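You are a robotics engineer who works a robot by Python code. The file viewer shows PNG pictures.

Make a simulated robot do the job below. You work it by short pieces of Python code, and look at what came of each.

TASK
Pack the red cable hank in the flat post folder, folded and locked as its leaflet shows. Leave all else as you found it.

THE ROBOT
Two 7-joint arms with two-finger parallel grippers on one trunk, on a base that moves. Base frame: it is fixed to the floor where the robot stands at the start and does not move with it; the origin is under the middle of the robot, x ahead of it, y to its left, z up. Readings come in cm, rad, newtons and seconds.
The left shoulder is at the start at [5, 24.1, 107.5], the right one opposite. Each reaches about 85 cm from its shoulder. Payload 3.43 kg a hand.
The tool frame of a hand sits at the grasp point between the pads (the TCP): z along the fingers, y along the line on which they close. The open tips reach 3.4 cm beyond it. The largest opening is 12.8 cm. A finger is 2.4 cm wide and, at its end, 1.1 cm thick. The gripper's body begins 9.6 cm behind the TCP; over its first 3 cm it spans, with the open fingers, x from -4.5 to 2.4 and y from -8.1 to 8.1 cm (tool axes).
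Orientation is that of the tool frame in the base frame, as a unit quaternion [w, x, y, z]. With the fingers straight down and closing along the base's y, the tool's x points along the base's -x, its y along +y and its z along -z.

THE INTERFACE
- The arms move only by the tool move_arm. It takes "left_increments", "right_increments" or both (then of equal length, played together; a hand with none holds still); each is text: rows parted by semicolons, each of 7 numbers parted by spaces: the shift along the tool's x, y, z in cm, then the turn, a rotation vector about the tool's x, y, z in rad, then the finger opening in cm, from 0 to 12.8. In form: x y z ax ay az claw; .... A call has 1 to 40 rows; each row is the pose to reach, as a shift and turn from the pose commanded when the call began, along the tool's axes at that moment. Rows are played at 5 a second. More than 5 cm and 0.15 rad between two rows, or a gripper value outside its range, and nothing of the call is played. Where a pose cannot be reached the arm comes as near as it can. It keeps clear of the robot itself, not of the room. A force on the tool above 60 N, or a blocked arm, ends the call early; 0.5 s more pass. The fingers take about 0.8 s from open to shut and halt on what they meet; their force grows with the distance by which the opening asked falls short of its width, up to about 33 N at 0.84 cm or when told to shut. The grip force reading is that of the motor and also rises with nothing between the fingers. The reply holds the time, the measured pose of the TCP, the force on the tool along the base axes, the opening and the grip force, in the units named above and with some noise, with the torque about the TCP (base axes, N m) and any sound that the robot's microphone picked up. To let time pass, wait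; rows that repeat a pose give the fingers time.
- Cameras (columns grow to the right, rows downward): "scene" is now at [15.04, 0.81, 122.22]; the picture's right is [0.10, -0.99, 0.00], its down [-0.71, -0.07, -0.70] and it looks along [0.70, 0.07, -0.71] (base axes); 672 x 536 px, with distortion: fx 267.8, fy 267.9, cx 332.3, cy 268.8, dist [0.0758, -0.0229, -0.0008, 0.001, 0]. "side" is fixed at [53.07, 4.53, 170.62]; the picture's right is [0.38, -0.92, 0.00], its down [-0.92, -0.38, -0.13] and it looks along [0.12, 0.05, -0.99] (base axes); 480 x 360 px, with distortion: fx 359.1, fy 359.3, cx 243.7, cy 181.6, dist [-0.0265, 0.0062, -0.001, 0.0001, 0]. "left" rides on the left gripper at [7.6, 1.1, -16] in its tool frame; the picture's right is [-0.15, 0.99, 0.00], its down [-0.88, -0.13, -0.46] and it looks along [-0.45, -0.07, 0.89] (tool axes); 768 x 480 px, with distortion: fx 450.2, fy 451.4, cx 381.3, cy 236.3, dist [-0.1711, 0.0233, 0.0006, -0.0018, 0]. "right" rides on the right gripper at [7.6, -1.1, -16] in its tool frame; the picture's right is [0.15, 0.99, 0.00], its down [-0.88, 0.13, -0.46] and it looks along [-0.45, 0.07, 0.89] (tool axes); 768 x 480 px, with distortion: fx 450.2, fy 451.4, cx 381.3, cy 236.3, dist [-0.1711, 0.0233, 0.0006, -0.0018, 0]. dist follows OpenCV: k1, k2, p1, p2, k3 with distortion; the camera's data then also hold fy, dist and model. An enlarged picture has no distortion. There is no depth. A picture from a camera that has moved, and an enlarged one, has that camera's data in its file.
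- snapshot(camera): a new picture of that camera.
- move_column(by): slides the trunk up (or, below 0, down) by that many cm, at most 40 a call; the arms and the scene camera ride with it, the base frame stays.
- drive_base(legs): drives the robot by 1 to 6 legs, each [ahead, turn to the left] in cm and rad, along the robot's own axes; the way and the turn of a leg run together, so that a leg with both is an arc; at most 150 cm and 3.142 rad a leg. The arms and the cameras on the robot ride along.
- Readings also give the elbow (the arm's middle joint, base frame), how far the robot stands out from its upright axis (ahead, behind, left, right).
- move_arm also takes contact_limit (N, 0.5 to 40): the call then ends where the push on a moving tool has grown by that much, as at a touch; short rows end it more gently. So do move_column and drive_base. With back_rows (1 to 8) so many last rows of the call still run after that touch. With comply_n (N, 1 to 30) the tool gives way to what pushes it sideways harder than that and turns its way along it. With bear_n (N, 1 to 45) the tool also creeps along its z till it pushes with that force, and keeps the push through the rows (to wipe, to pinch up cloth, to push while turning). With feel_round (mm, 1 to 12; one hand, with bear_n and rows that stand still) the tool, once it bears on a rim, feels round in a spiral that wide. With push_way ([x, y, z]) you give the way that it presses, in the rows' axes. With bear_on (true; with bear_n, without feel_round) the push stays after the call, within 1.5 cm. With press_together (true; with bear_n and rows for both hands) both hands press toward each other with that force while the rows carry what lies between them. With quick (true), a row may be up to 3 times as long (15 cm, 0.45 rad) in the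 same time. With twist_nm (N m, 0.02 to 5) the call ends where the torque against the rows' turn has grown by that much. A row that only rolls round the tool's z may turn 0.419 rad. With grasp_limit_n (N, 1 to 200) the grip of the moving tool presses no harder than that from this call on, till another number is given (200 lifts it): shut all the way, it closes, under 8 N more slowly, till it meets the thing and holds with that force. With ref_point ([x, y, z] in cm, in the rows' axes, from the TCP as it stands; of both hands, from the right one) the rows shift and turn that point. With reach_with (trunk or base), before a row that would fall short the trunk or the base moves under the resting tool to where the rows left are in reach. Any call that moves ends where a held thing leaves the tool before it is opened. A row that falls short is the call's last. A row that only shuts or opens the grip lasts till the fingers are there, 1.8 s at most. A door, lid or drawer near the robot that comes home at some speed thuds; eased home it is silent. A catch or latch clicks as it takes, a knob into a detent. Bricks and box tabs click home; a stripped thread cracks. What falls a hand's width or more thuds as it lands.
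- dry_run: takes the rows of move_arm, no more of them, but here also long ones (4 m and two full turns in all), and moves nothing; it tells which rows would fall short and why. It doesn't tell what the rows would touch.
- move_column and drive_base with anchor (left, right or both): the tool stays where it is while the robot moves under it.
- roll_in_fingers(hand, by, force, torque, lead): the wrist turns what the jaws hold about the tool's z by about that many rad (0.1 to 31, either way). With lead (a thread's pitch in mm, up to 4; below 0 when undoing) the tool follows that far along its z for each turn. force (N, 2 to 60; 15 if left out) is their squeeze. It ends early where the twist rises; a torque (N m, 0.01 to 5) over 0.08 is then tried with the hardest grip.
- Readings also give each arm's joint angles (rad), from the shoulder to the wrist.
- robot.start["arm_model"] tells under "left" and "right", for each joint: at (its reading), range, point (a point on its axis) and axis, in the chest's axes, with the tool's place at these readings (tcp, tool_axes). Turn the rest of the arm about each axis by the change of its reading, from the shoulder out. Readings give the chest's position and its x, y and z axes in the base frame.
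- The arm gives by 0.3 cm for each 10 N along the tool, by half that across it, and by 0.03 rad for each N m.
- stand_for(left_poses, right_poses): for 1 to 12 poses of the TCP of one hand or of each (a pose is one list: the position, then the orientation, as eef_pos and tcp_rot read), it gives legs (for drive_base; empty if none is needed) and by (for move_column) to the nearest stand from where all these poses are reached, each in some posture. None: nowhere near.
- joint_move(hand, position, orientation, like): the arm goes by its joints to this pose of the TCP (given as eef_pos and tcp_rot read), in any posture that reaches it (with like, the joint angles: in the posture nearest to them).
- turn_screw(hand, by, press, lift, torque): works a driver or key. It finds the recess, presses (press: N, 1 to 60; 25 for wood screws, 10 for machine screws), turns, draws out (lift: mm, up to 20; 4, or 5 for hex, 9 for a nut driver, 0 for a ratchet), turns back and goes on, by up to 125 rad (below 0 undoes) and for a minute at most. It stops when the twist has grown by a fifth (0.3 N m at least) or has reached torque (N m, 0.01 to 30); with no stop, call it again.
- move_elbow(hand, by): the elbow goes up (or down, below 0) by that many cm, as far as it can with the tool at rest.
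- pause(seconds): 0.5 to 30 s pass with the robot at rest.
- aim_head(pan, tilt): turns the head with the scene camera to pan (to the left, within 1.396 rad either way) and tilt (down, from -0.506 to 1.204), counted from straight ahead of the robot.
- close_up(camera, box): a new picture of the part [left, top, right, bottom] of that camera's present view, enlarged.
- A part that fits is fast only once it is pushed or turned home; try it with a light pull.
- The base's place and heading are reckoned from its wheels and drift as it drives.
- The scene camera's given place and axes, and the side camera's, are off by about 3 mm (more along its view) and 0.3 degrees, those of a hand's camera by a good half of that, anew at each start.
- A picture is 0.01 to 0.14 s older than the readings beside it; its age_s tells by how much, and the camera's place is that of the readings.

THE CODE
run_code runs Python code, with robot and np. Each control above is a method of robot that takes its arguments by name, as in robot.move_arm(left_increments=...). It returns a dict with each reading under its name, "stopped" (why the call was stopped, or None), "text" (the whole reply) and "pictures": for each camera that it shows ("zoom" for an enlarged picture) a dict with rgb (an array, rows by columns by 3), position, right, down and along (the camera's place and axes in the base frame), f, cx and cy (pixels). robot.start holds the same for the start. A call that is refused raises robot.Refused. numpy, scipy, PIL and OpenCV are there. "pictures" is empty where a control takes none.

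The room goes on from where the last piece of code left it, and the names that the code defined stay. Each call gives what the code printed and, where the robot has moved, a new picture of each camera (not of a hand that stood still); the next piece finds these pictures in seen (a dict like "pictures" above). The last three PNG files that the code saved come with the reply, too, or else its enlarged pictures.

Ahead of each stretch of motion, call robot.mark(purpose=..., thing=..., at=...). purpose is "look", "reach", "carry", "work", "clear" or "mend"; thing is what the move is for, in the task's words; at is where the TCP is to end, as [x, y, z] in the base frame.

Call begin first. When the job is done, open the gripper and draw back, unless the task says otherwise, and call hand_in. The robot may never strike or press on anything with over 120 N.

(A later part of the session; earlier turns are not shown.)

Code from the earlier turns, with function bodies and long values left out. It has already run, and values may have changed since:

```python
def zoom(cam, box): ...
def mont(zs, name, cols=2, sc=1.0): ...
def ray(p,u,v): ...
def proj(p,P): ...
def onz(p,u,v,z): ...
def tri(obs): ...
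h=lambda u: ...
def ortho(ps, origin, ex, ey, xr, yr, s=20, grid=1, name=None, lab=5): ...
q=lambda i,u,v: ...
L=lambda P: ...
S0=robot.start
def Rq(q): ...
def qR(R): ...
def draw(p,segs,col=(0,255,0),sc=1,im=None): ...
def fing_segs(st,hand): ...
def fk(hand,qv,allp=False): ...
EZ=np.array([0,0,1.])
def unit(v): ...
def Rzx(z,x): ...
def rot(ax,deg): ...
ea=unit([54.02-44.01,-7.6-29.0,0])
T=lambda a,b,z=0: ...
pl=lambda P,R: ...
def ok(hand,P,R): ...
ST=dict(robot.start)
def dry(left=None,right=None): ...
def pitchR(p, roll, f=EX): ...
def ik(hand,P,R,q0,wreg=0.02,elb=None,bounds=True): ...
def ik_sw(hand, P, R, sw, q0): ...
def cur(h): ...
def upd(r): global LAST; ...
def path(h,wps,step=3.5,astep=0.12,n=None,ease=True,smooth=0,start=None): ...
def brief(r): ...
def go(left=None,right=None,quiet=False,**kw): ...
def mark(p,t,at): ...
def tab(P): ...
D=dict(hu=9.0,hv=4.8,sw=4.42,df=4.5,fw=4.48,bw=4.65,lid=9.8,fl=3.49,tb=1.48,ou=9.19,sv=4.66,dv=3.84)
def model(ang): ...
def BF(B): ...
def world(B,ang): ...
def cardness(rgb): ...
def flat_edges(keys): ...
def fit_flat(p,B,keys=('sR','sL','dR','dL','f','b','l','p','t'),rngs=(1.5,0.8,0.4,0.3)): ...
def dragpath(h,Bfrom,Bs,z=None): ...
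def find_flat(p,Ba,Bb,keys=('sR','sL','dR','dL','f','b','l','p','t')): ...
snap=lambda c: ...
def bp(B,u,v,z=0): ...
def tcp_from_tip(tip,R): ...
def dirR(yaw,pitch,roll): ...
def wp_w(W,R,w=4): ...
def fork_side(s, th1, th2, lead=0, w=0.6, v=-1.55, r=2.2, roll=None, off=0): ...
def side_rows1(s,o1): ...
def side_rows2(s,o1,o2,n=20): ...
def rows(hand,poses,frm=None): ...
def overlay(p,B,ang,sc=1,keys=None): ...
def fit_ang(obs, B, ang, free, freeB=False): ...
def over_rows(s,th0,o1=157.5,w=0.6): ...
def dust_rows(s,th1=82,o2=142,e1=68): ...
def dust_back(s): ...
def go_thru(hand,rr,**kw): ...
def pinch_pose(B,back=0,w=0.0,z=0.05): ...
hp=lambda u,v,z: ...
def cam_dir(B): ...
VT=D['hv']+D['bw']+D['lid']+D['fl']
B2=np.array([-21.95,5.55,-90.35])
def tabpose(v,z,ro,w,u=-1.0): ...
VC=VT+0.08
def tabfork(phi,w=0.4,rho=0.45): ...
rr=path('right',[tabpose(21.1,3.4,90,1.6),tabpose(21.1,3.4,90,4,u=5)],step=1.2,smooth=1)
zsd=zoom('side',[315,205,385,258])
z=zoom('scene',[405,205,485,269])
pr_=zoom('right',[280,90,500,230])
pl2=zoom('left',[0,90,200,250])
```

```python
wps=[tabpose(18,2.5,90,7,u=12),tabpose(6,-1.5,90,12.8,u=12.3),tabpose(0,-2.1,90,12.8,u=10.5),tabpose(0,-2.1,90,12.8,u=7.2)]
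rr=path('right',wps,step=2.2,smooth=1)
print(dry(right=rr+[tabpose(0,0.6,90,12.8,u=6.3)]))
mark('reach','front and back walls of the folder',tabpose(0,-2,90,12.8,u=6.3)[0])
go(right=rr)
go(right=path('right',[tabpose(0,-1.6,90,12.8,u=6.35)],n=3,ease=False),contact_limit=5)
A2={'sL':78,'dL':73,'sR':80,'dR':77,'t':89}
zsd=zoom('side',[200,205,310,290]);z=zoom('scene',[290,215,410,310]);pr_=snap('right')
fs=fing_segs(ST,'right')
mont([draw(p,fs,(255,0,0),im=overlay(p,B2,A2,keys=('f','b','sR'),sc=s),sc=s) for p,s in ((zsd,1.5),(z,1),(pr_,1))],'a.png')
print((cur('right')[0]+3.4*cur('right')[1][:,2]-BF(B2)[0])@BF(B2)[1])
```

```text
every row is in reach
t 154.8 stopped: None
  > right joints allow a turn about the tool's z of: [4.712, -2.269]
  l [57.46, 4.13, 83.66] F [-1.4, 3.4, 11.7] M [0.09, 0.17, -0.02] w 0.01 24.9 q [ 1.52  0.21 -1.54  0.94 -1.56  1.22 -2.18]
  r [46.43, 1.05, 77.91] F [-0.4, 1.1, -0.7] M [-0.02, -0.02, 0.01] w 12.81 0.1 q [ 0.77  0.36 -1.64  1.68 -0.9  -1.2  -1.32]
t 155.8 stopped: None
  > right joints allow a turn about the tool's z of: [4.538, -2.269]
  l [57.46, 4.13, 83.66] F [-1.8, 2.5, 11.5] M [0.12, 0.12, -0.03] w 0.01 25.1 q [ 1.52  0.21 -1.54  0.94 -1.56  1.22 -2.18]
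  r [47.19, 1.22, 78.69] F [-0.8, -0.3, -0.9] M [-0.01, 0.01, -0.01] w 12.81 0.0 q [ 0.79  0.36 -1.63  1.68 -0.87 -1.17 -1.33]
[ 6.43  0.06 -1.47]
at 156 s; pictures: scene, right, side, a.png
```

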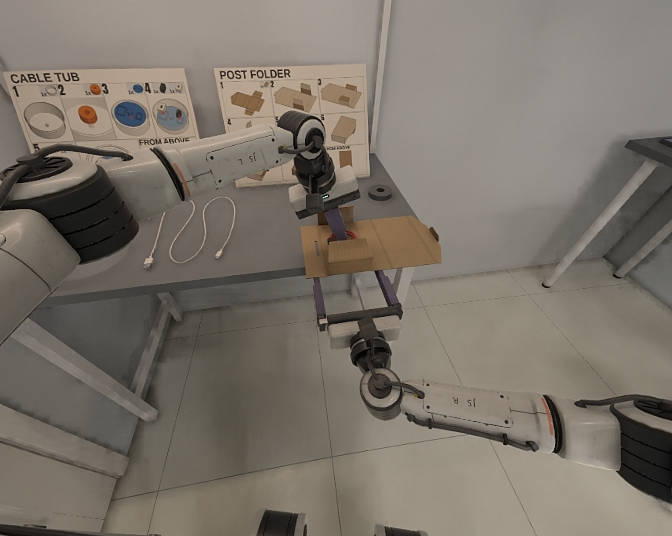

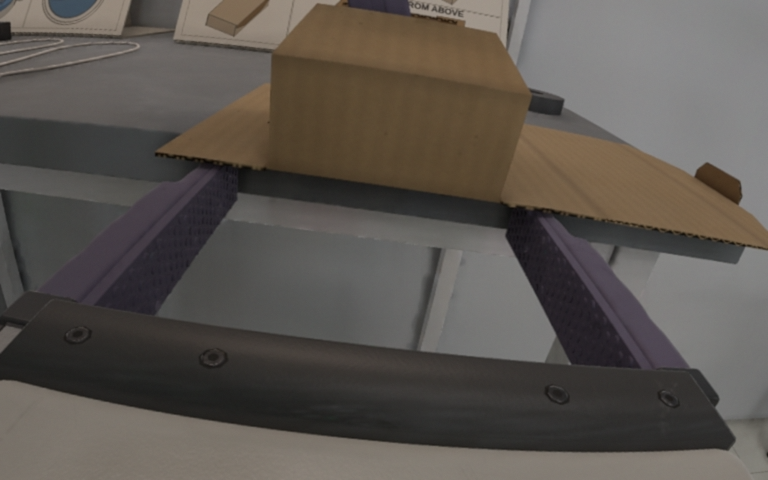

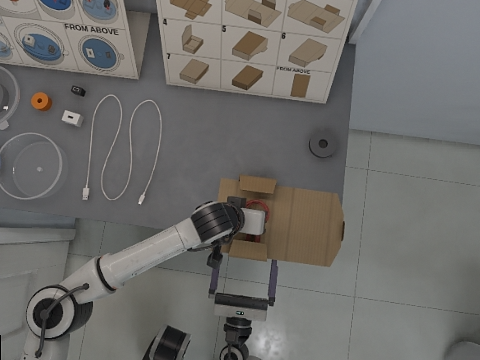

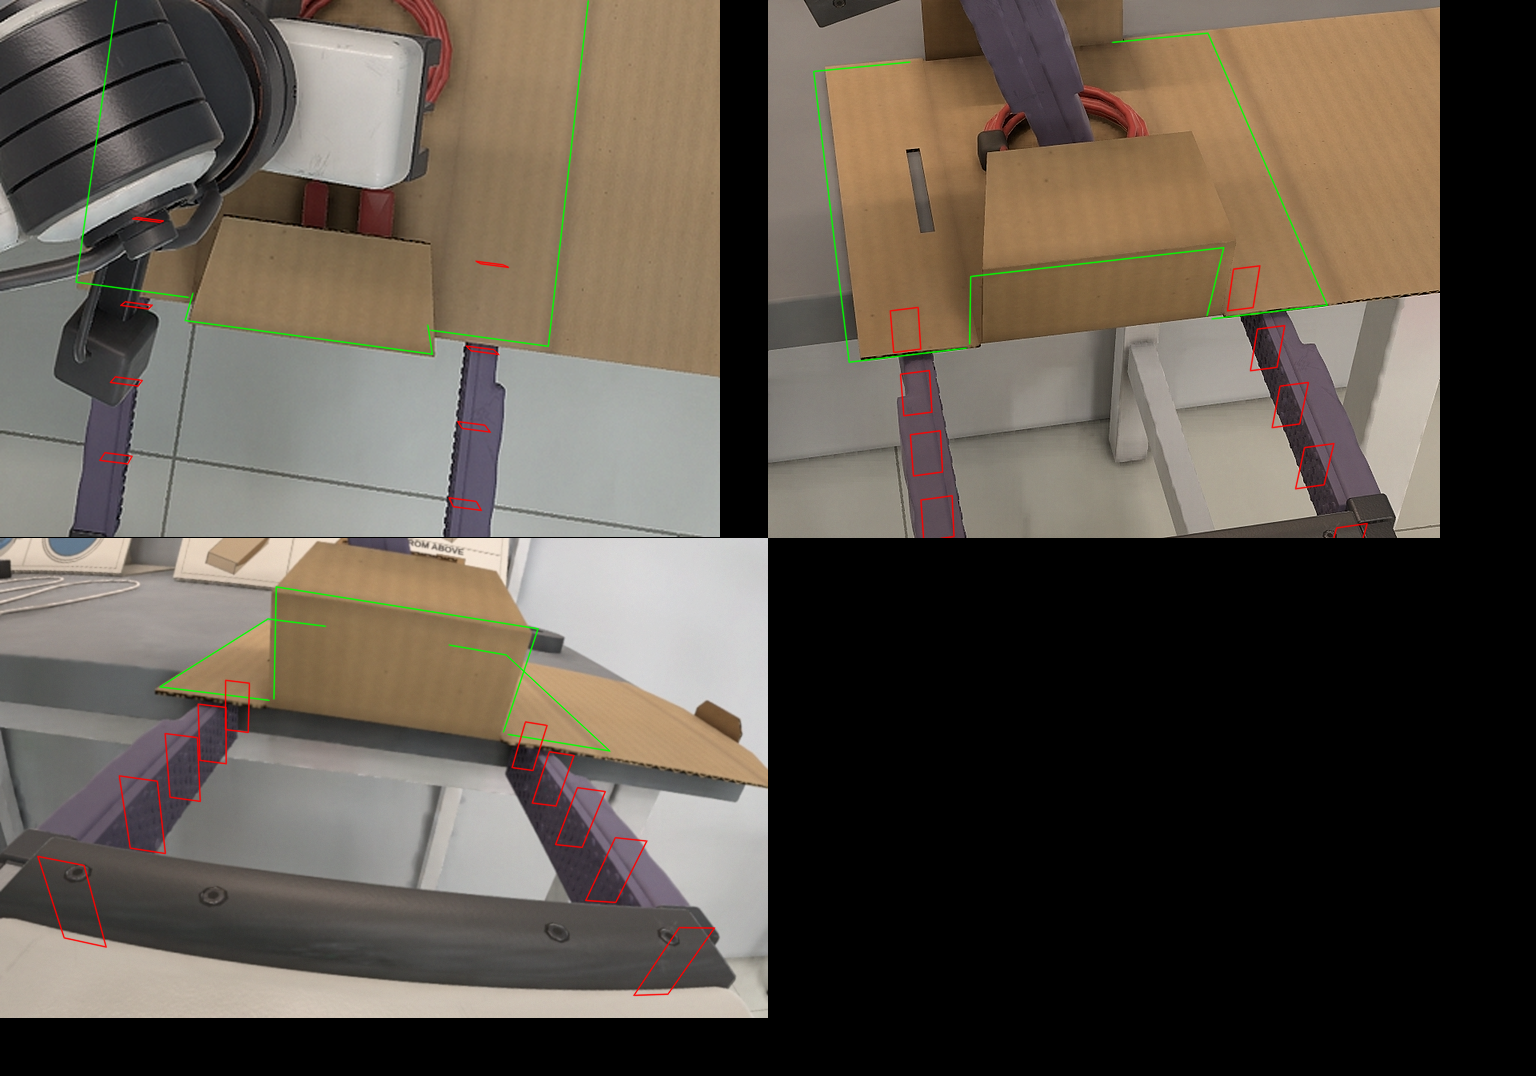

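```python
def cam_in_tool(p,st,h):
    P=np.array(st[h+'_eef_pos']);R=Rq(st[h+'_tcp_rot']);return R.T@(p['position']-P),R.T@np.stack([p['right'],p['down'],p['along']],1)
with np.printoptions(precision=3):
    for h in ('right','left'):
        a=cam_in_tool(S0['pictures'][h],S0,h);b=cam_in_tool(snap(h),ST,h);print(h,a[0],b[0],a[1][:,2],b[1][:,2])
MOUNT={h:cam_in_tool(S0['pictures'][h],S0,h) for h in ('left','right')}
def fixcam(p,h):
    P=np.array(ST[h+'_eef_pos']);R=Rq(ST[h+'_tcp_rot']);q_=dict(p);A=R@MOUNT[h][1]
    q_['position']=P+R@MOUNT[h][0];q_['right'],q_['down'],q_['along']=A[:,0],A[:,1],A[:,2];return q_
g=fixcam(zoom('right',[190,20,590,270]),'right');g2=fixcam(zoom('left',[290,110,470,230]),'left')
mont([draw(g,fs,(255,0,0),im=overlay(g,B2,A2,keys=('f','b','sR'),sc=2),sc=2)],'a.png',cols=1)
mont([draw(g2,fing_segs(ST,'left'),(255,0,0))],'b.png',cols=1)
```

```text
right [  7.71  -0.82 -15.96] [  7.339  -1.294 -16.096] [-0.451  0.067  0.89 ] [-0.45   0.066  0.891]
left [  7.726   1.065 -15.995] [  7.623   1.227 -16.024] [-0.449 -0.068  0.891] [-0.448 -0.069  0.891]
at 156 s; pictures: a.png, b.png
```

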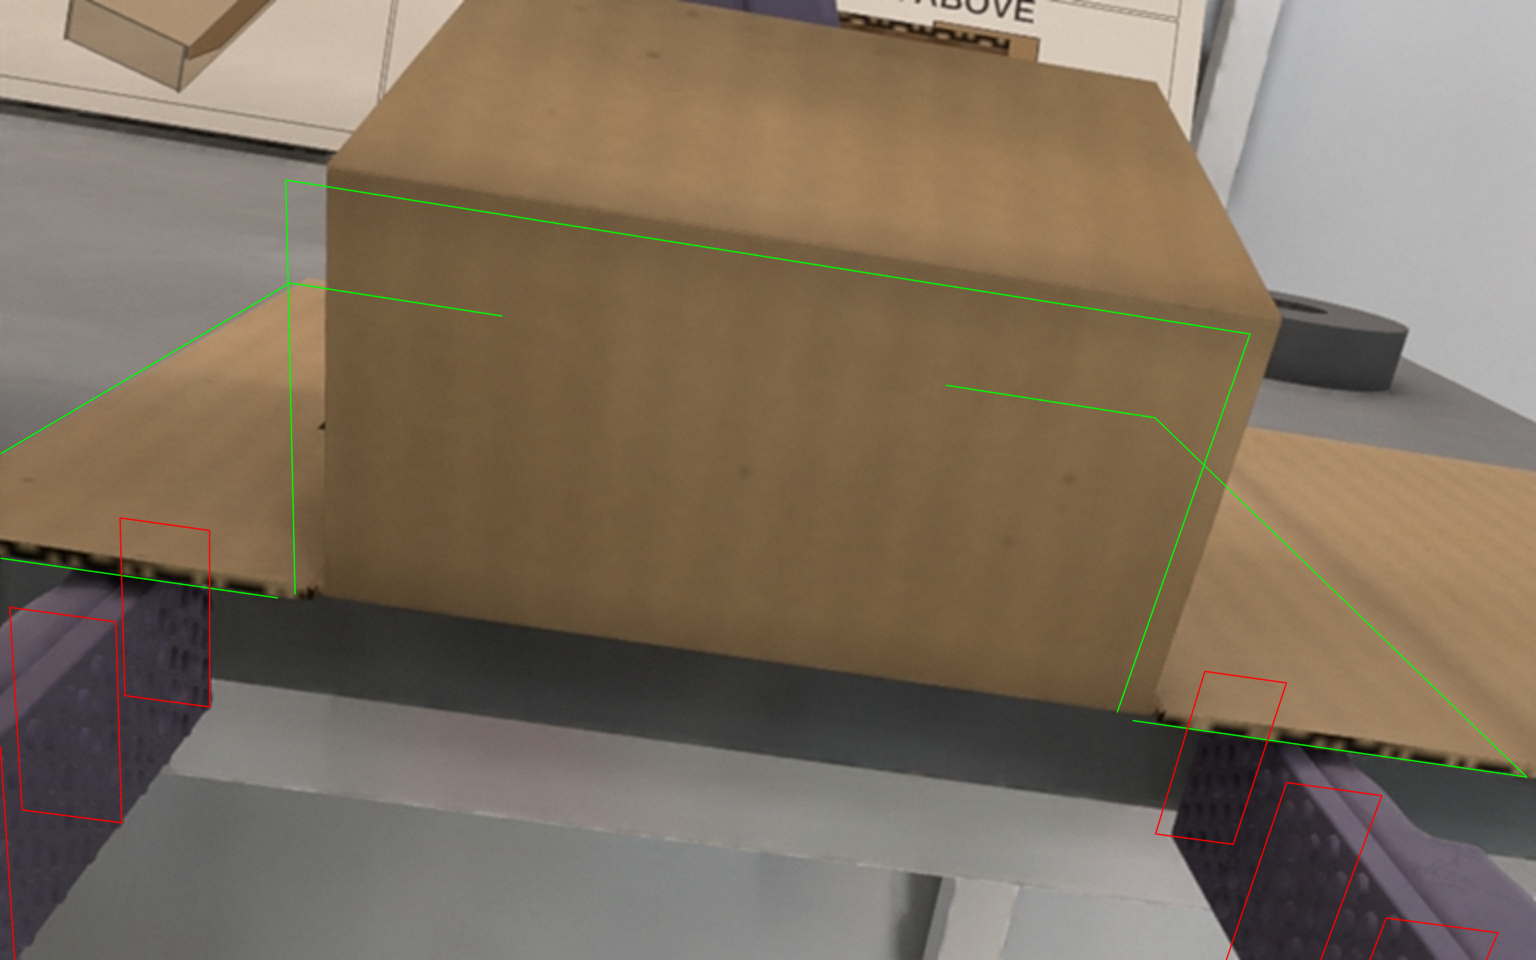

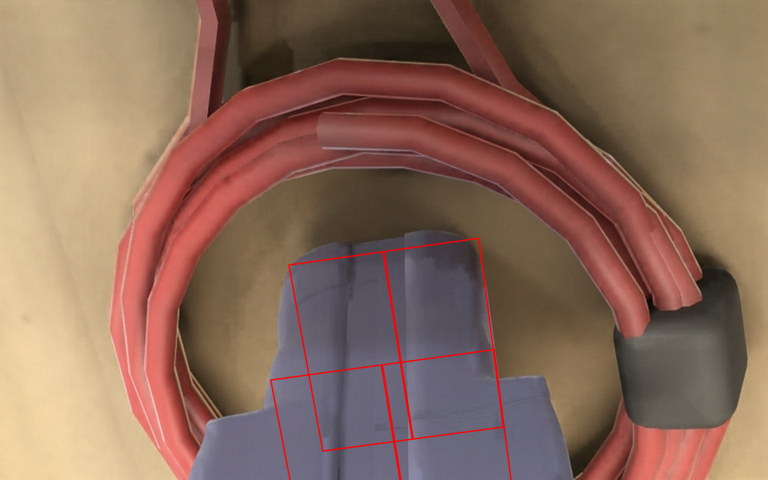

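```python
vc=0.28
rr=[tabpose(vc,z_,90,w,u=6.35) for z_,w in ((-1.1,12.8),(-0.7,12.8),(-0.3,12.8),(0.1,12.8),(0.45,12.8),(0.75,12.4),(0.9,12.0),(0.9,11.6),(0.85,11.2),(0.8,10.8),(0.75,10.4),(0.75,10.4))]
mark('work','front and back walls of the folder',rr[-1][0])
go_thru('right',rr,grasp_limit_n=14)
A3={**A2,'f':80,'b':80}
z=zoom('scene',[280,170,420,300]);pr_=snap('right');pl2=snap('left')
mont([overlay(p,B2,A3,keys=('f','b','l','p')) for p in (z,pr_,pl2)],'a.png')
```

```text
t 158.7 stopped: None
  > right joints allow a turn about the tool's z of: [4.014, -2.269]
  l [57.48, 4.13, 84.58] F [1.4, -1.3, 14.7] M [-0.06, 0.02, 0.01] w 0.01 24.9 q [ 1.54  0.23 -1.53  0.95 -1.55  1.23 -2.18]
  r [47.23, 1.21, 80.51] F [0.9, 0.8, -8.0] M [-0.03, 0.28, 0.01] w 10.55 0.4 q [ 0.81  0.38 -1.6   1.74 -0.81 -1.19 -1.4 ]
at 159 s; pictures: scene, right, left, side, a.png
```

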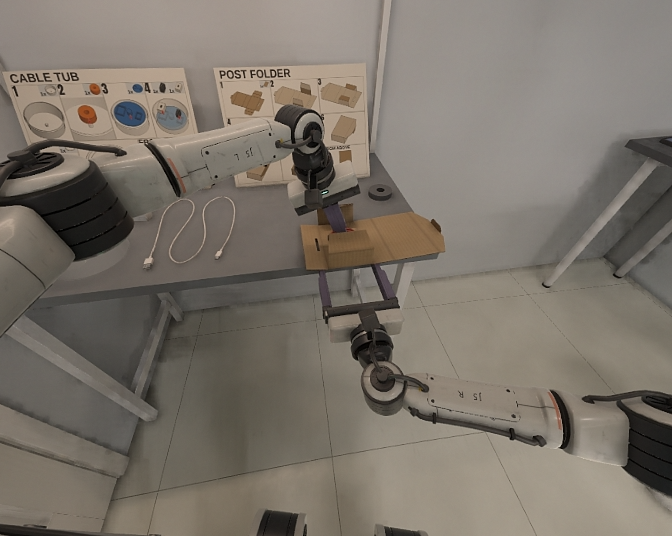

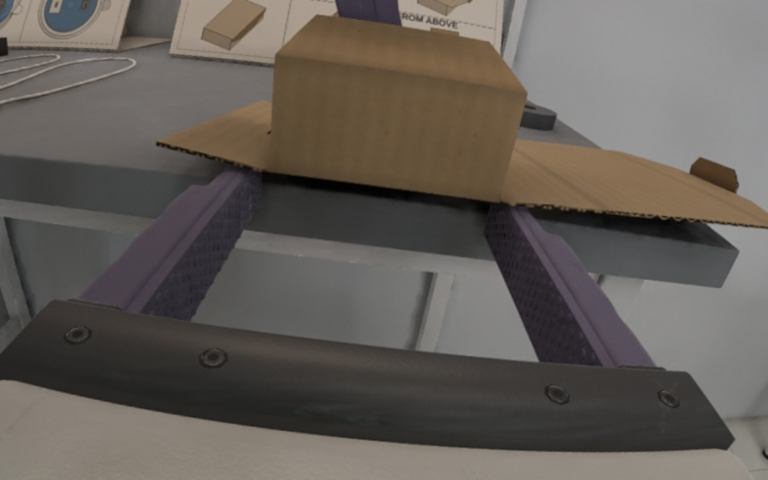

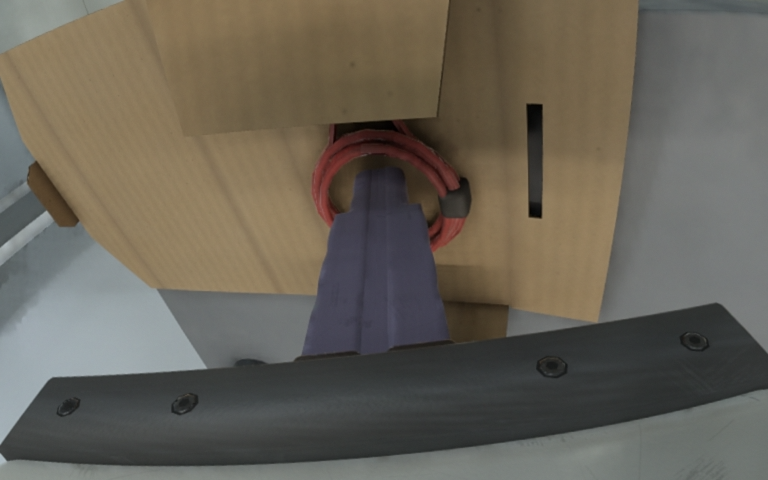

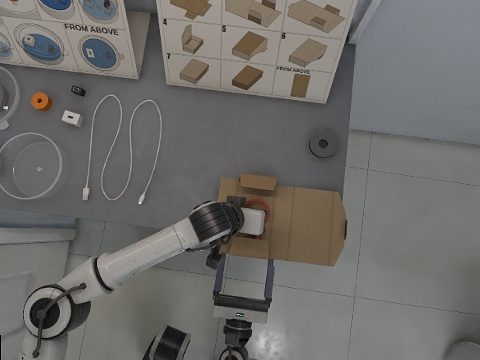

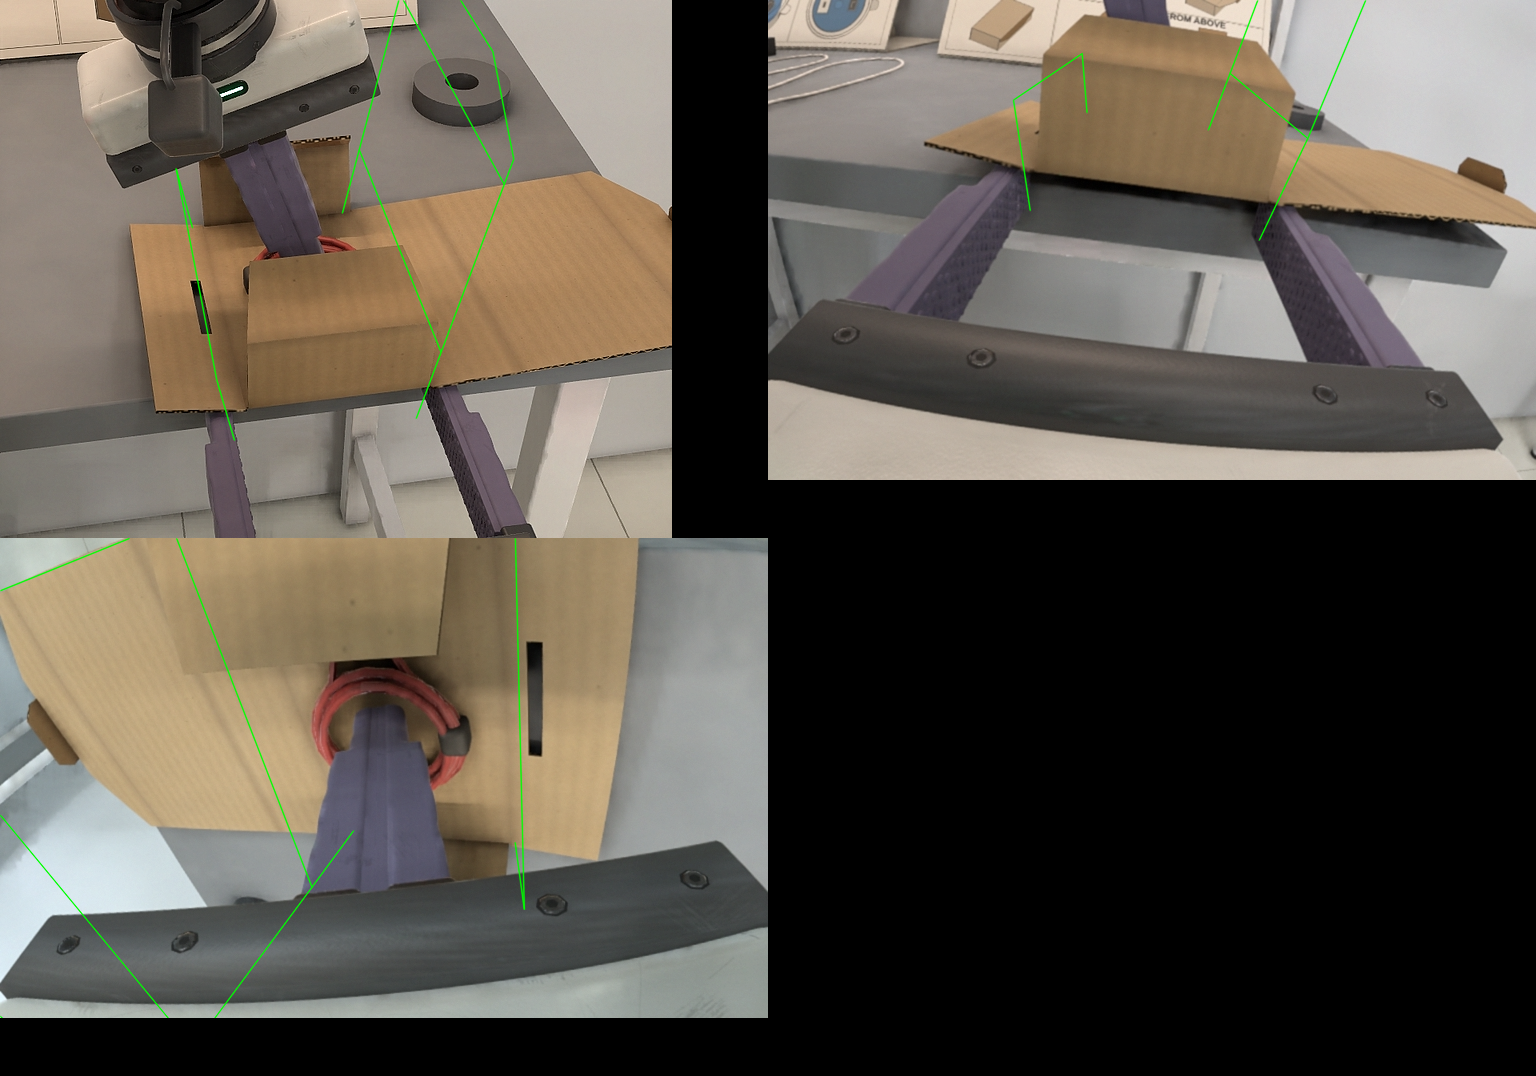

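```python
rr=[tabpose(vc,z_,90,w,u=6.35) for z_,w in ((0.1,10.5),(-0.3,10.5),(-0.7,10.5),(-1.1,10.5),(-1.5,10.5),(-1.9,11.5),(-1.9,12.8),(-1.9,12.8))]
mark('mend','front and back walls of the folder',rr[-1][0])
go(right=rr)
zsd=zoom('side',[180,140,370,282]);print(fit_flat(zsd,B2,keys=('l','p')))
g=fixcam(zoom('right',[140,20,640,270]),'right');fs=fing_segs(ST,'right')
mont([draw(g,fs,(255,0,0),im=overlay(g,B2,A2,keys=('f','b','sR'),sc=2),sc=2)],'a.png',cols=1)
print((cur('right')[0]+3.4*cur('right')[1][:,2]-BF(B2)[0])@BF(B2)[1])
```

```text
t 160.6 stopped: None
  > right joints allow a turn about the tool's z of: [4.712, -2.269]
  l [57.54, 4.14, 83.58] F [-0.3, 1.1, 11.7] M [-0.01, 0.05, 0.02] w 0.01 24.9 q [ 1.52  0.21 -1.54  0.94 -1.56  1.22 -2.18]
  r [47.47, 1.05, 78.35] F [-0.4, 0.2, -0.6] M [0.0, -0.04, 0.04] w 12.83 0.2 q [ 0.78  0.37 -1.62  1.67 -0.9  -1.16 -1.31]
(array([-21.6 ,   5.47, -89.61]), 90, 0.01995668681142091)
[ 6.2   0.3  -1.75]
at 161 s; pictures: scene, right, left, side, a.png
```

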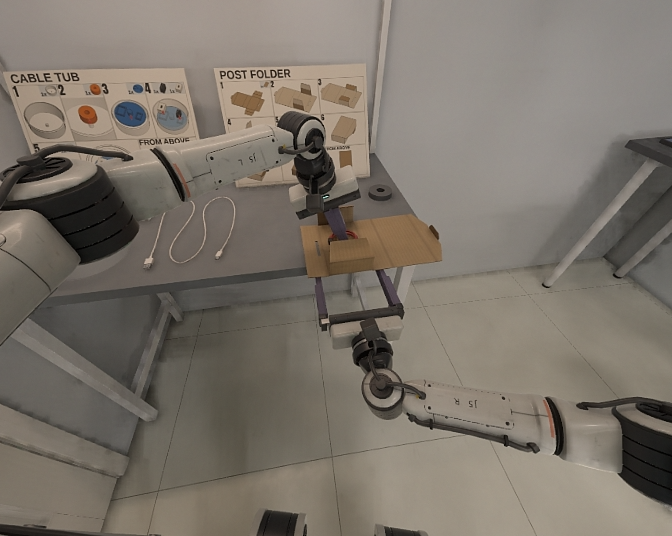

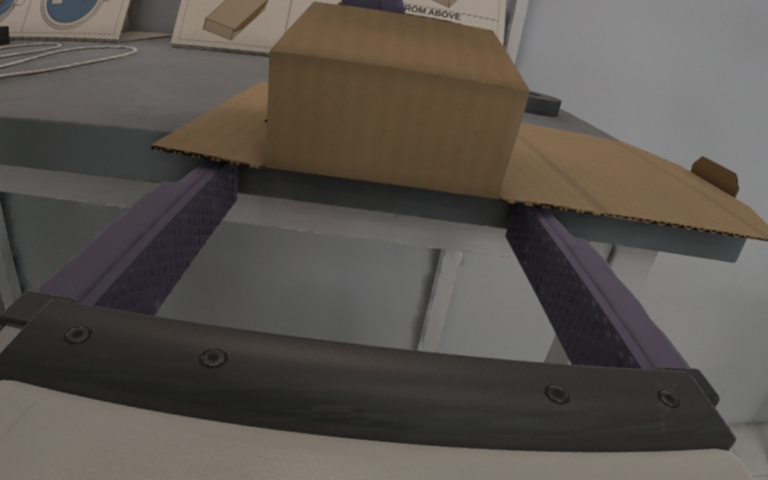

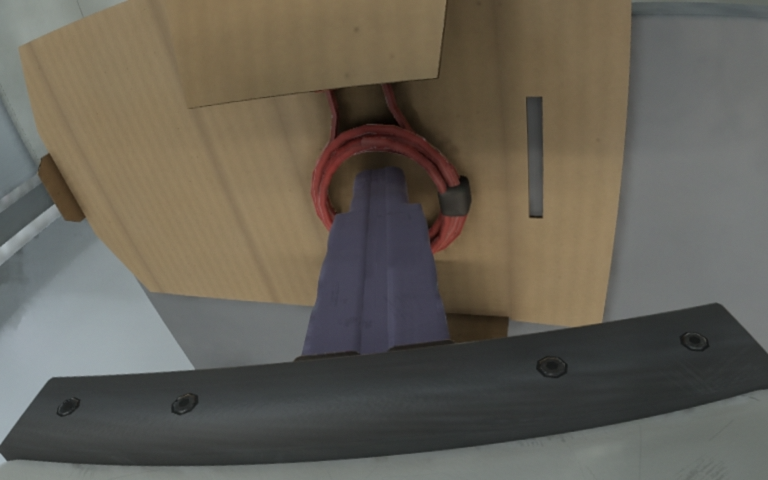

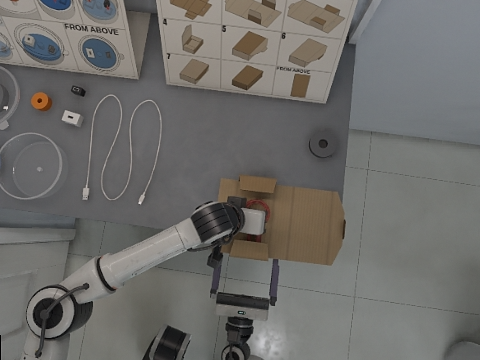

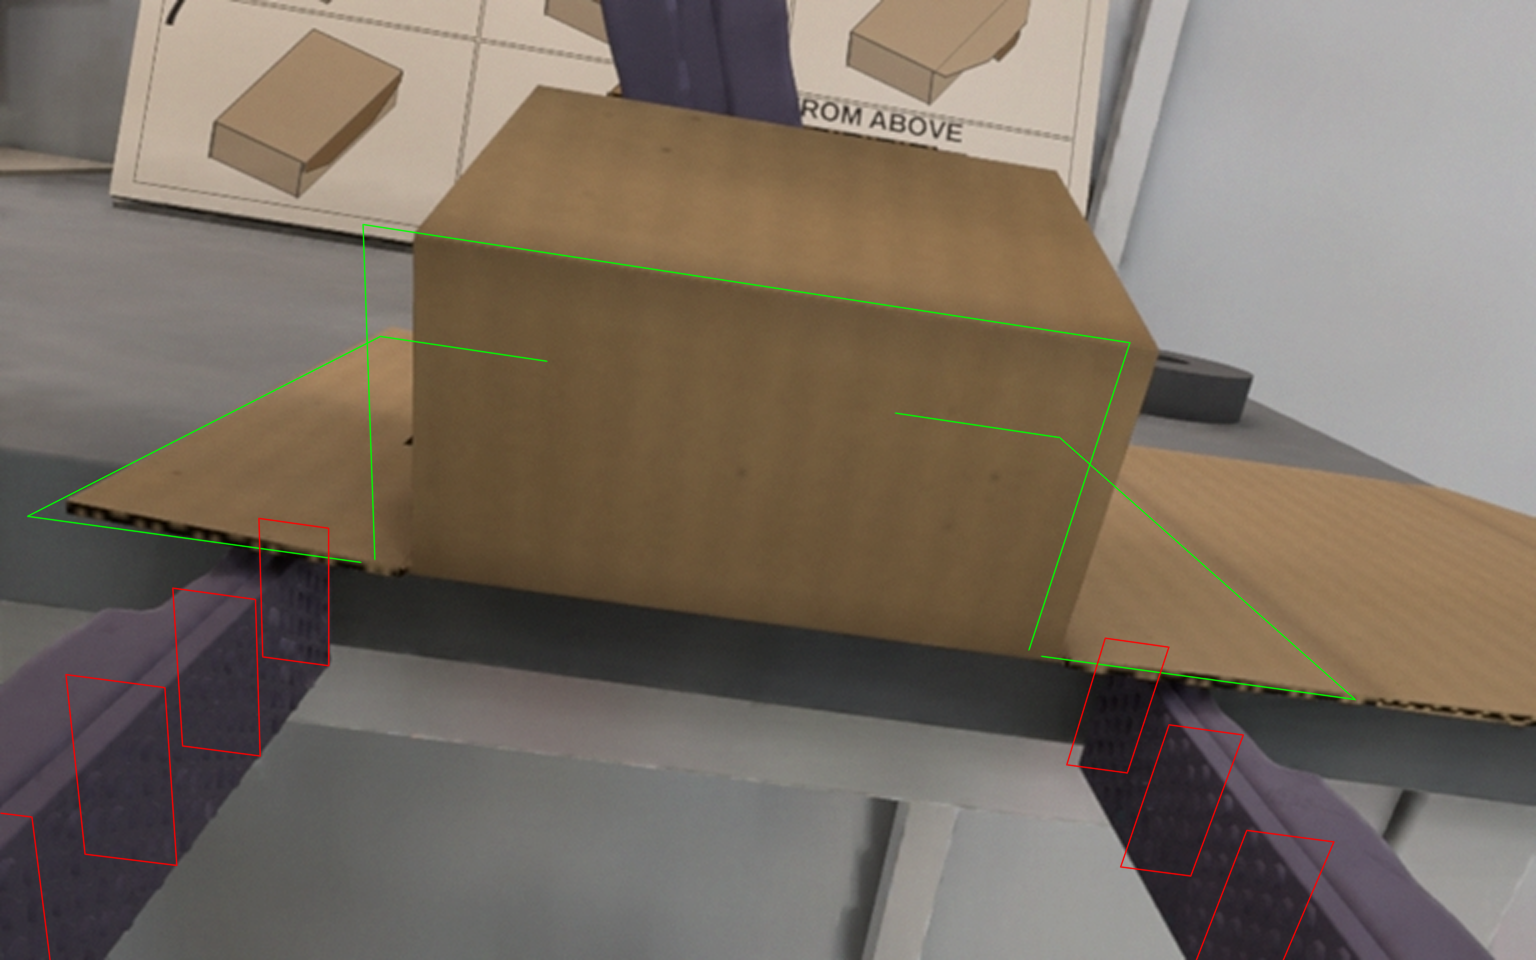

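```python
B2=np.array([-21.65,5.6,-89.6]);vc=0
P0,R0,_=cur('left')
mark('work','base of the folder',P0)
go(left=[(P0-0.15*EZ,R0,0),(P0-0.3*EZ,R0,0),(P0-0.3*EZ,R0,0)])
rr=[tabpose(vc,z_,90,12.8,u=6.35) for z_ in (-1.3,-0.95,-0.6,-0.25,0.1,0.4,0.7,0.7)]
mark('work','front and back walls of the folder',rr[-1][0])
go_thru('right',rr,contact_limit=18)
A3={**A2,'f':48,'b':48}
z=zoom('scene',[280,170,420,300]);pr_=fixcam(snap('right'),'right');pl2=snap('left')
mont([overlay(p,B2,A3,keys=('f','b','l','p')) for p in (z,pr_,pl2)],'a.png')
```

```text
t 161.3 stopped: None
  > left joints allow a turn about the tool's z of: [0.698, -5.061]
  l [57.55, 4.14, 83.57] F [-2.7, 2.9, 16.1] M [0.03, 0.19, 0.03] w 0.01 25.1 q [ 1.52  0.21 -1.54  0.93 -1.56  1.22 -2.19]
  r [47.42, 1.06, 78.37] F [-0.3, -0.2, -0.4] M [0.03, -0.02, 0.04] w 12.83 0.0 q [ 0.78  0.37 -1.62  1.67 -0.9  -1.16 -1.31]
t 163.3 stopped: None
  > right joints allow a turn about the tool's z of: [4.014, -2.269]
  l [57.56, 4.09, 83.61] F [-1.5, 1.2, 16.6] M [-0.01, 0.11, 0.01] w 0.01 25.1 q [ 1.52  0.21 -1.54  0.93 -1.56  1.22 -2.19]
  r [47.4, 0.8, 81.03] F [1.1, -0.6, -4.8] M [0.03, 0.13, -0.01] w 12.83 0.1 q [ 0.81  0.4  -1.59  1.75 -0.82 -1.16 -1.39]
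at 163 s; pictures: scene, right, side, a.png
```

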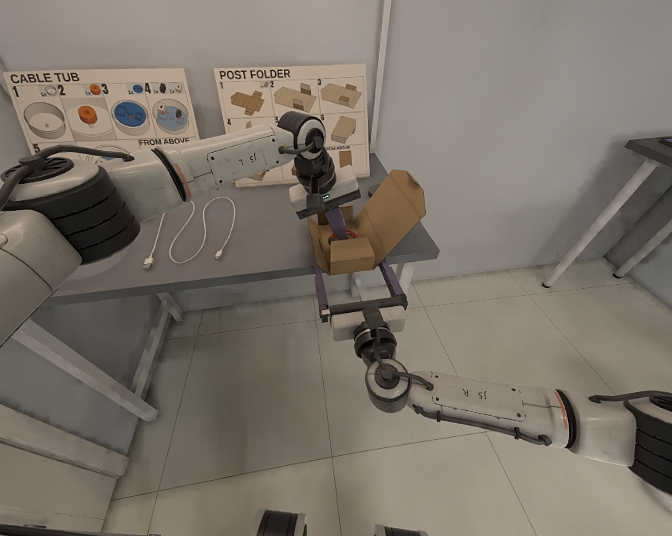

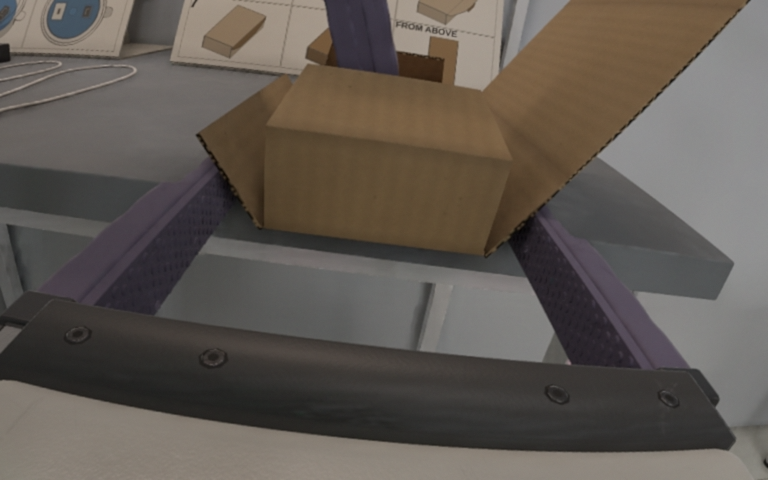

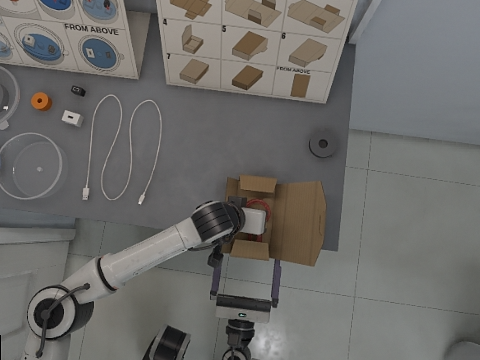

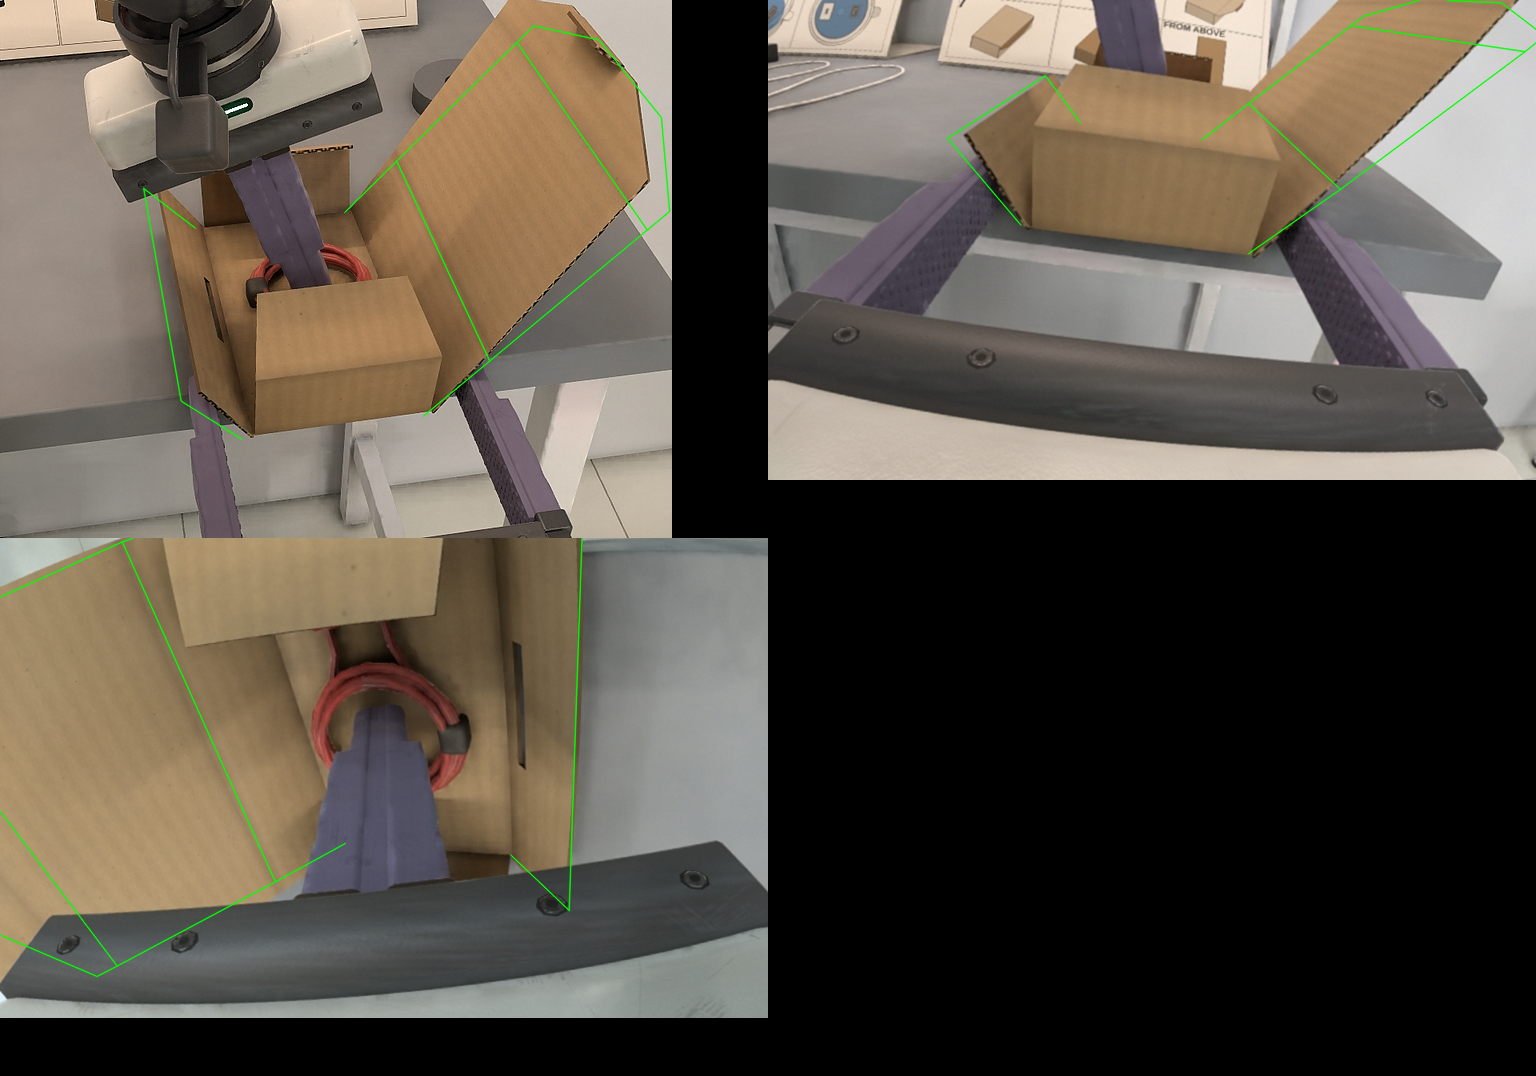

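```python
rr=[tabpose(0.05,z_,90,w,u=6.35) for z_,w in ((0.8,12.4),(0.8,12.0),(0.75,11.6),(0.7,11.2),(0.65,10.8),(0.55,10.4),(0.5,10.0),(0.45,9.6),(0.45,9.2),(0.45,9.2),(0.45,9.2),(0.45,9.2))]
go_thru('right',rr,grasp_limit_n=22)
A3={**A2,'f':90,'b':90}
z=zoom('scene',[270,145,430,300]);pr_=fixcam(snap('right'),'right');pl2=snap('left');zsd=zoom('side',[190,165,330,270])
mont([overlay(p,B2,A3,keys=('f','b','l','p','t'),sc=s) for p,s in ((z,1),(pr_,1),(pl2,1),(zsd,1.5))],'a.png')
print((cur('right')[0]+3.4*cur('right')[1][:,2]-BF(B2)[0])@BF(B2)[1])
```

```text
t 167.2 stopped: None
  > right joints allow a turn about the tool's z of: [4.189, -2.269]
  l [57.54, 4.09, 83.62] F [1.2, 1.0, 15.8] M [-0.02, 0.02, 0.0] w 0.01 25.0 q [ 1.52  0.21 -1.54  0.93 -1.56  1.21 -2.19]
  r [47.46, 0.71, 80.76] F [0.5, -0.8, 5.7] M [-0.03, -0.07, 0.03] w 9.69 17.6 q [ 0.82  0.4  -1.61  1.74 -0.83 -1.17 -1.37]
[6.35 0.23 0.64]
at 167 s; pictures: scene, right, side, a.png
```

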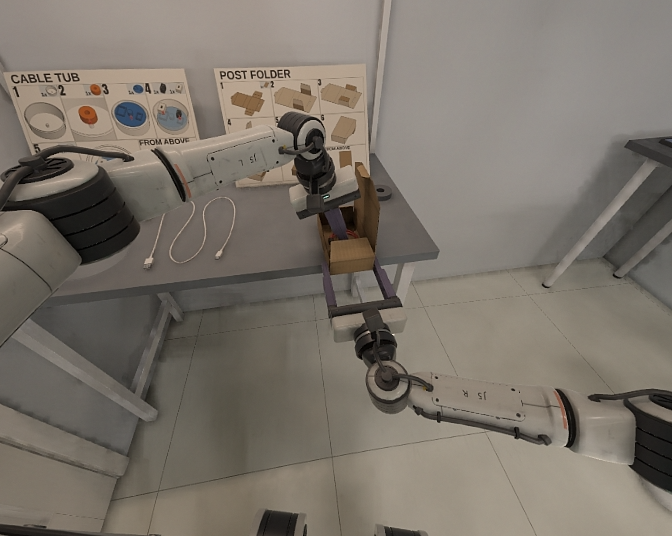

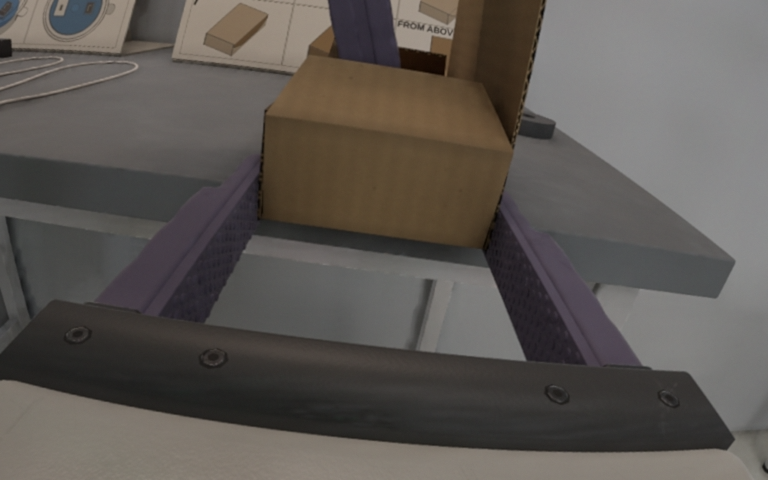

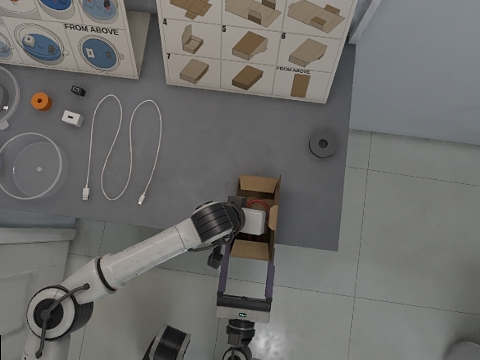

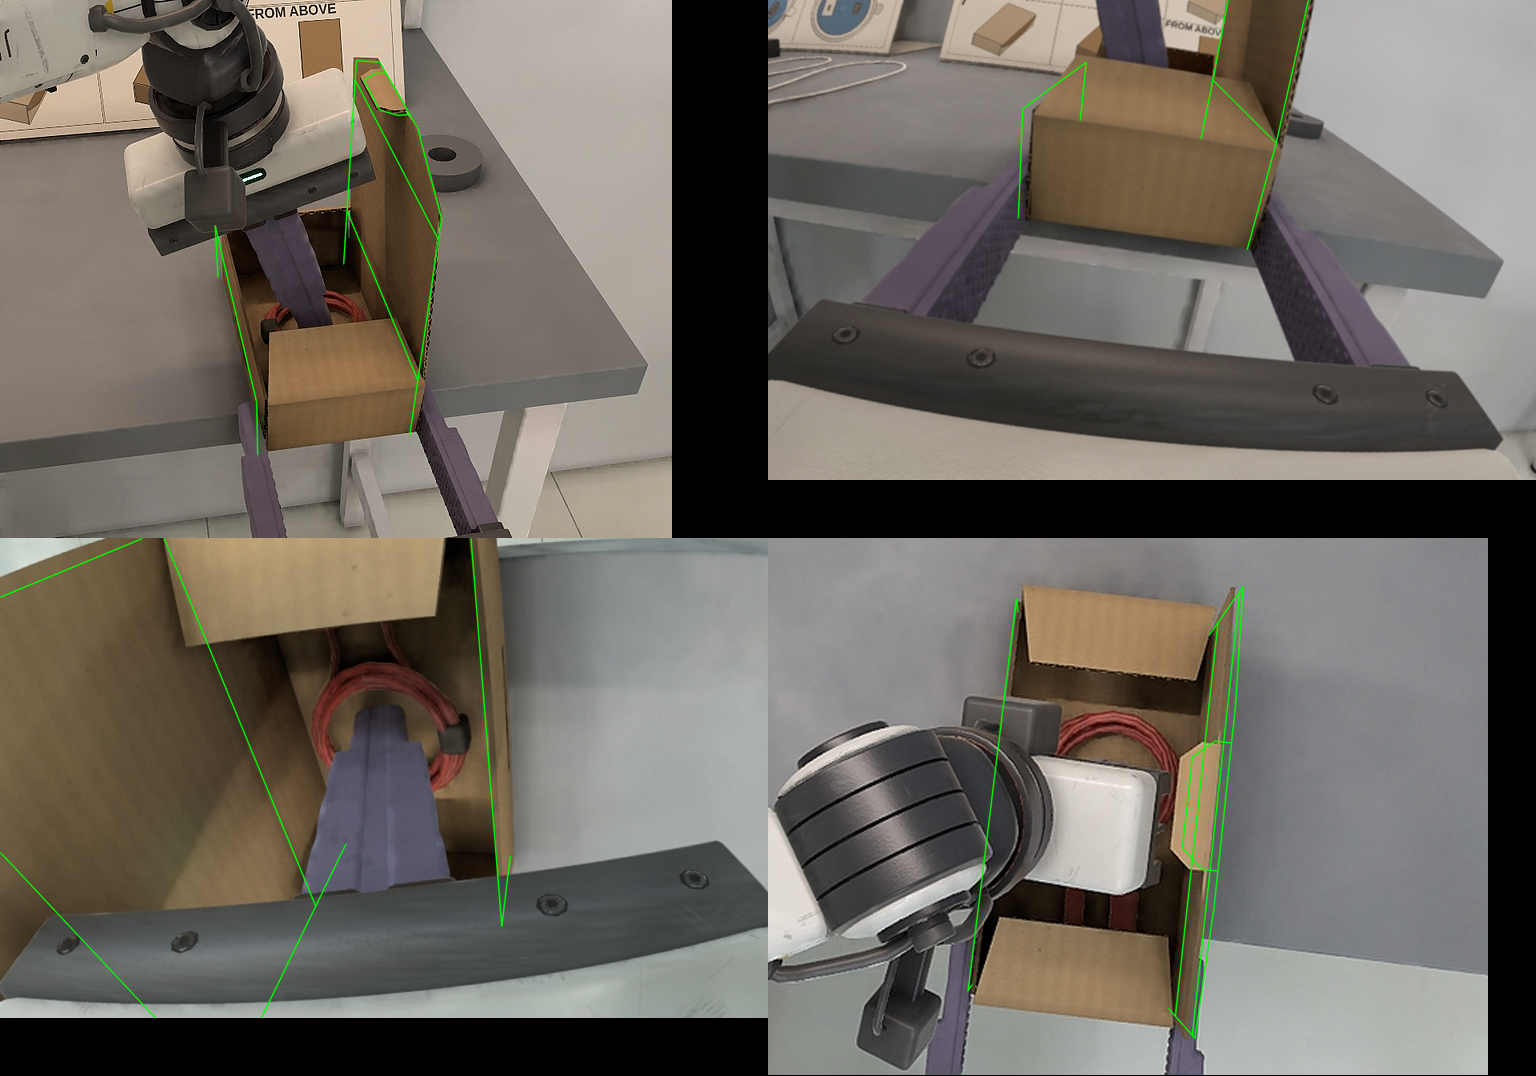

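```python
P0,R0,_=cur('right')
go(right=[(P0+0.08*EZ,R0,8.6)]*3,grasp_limit_n=24)
Bl=np.array([-22.1,5.75,-89.6]);LEAN=15;UC=1.0
def lpose(v,z,p,w,u=None):
    # (v,z): inner tip edge of the front finger in the box frame; p: pitch in the v-z plane
    o,F=BF(Bl);Uu,Vv=F[:,0],F[:,1];pr=np.radians(p);l=np.radians(LEAN)
    d=np.cos(pr)*Vv-np.sin(pr)*EZ;n=np.sin(pr)*Vv+np.cos(pr)*EZ
    R=Rzx(np.cos(l)*d-np.sin(l)*Uu,Uu)
    tip=bp(Bl,UC if u is None else u,v,z)+n*w/2-d*1.0*np.sin(l)
    return (tcp_from_tip(tip,R),R,w)
def lidpose(lam):
    p=np.interp(lam,[0,80,90],[62,90,90]);pr=np.radians(p);a=np.radians(lam)
    H=np.array([D['hv'],D['bw']]);d=np.array([-np.sin(a),np.cos(a)]);n=np.array([np.cos(a),np.sin(a)])
    zt=np.array([np.cos(pr),-np.sin(pr)]);nt=np.array([np.sin(pr),np.cos(pr)])
    if 90-lam>p: E=H+13.29*d+0.08*nt+1.5*zt
    else: E=H+np.interp(lam,[21,90],[11.8,13.0])*d+0.08*n
    c=E+1.1*nt
    return lpose(c[0],c[1],p,0)
P0,R0,_=cur('left')
wps=[(P0+1.5*EZ-0.2*ea,R0,0),lpose(-0.5,8,68,0,u=-0.7),lpose(-0.5,17,62,0),lpose(2,21.5,62,0),lpose(7.6,21,62,0),lpose(7.7,17.3,62,0)]
pl_=path('left',wps,step=2.2,smooth=1)
lid=[lidpose(l) for l in np.linspace(0,88,23)]
print(len(pl_),dry(left=pl_+lid[::2]+[lpose(-7,4.8,90,12.8),lpose(-7.2,0.7,90,12.8),lpose(-5.2,0.5,90,10.4)]))
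mark('reach','lid of the folder',lid[0][0])
if dry(left=pl_).startswith('every'): go(left=pl_)
z=zoom('scene',[270,125,430,280]);pr_=fixcam(snap('right'),'right');pl2=fixcam(snap('left'),'left');zsd=zoom('side',[190,165,330,270])
mont([overlay(p,B,A3,keys=('f','b','l','p','t'),sc=s) for p,s,B in ((z,1,B2),(pr_,1,B2),(pl2,1,Bl),(zsd,1.5,B2))],'a.png')
```

```text
t 168.0 stopped: None
  > right joints allow a turn about the tool's z of: [4.189, -2.269]
  l [57.54, 4.09, 83.62] F [1.0, 0.0, 15.0] M [-0.01, 0.06, -0.02] w 0.01 25.4 q [ 1.52  0.21 -1.54  0.93 -1.56  1.21 -2.19]
  r [47.46, 0.71, 80.76] F [-1.3, -1.7, 3.9] M [0.04, -0.13, -0.01] w 9.69 16.9 q [ 0.82  0.4  -1.61  1.74 -0.83 -1.17 -1.37]
16 every row is in reach
t 171.7 stopped: None
  > left joints allow a turn about the tool's z of: [1.047, -4.887]
  l [56.6, -2.48, 99.48] F [-0.1, 0.8, -0.3] M [0.0, -0.01, 0.01] w 0.01 25.4 q [ 1.74  0.18 -1.44  1.05 -1.56  1.26 -1.91]
  r [47.48, 0.94, 80.76] F [-1.0, -1.0, 5.0] M [0.02, -0.18, -0.01] w 9.69 18.0 q [ 0.82  0.39 -1.61  1.74 -0.83 -1.17 -1.37]
at 172 s; pictures: scene, right, left, side, a.png
```

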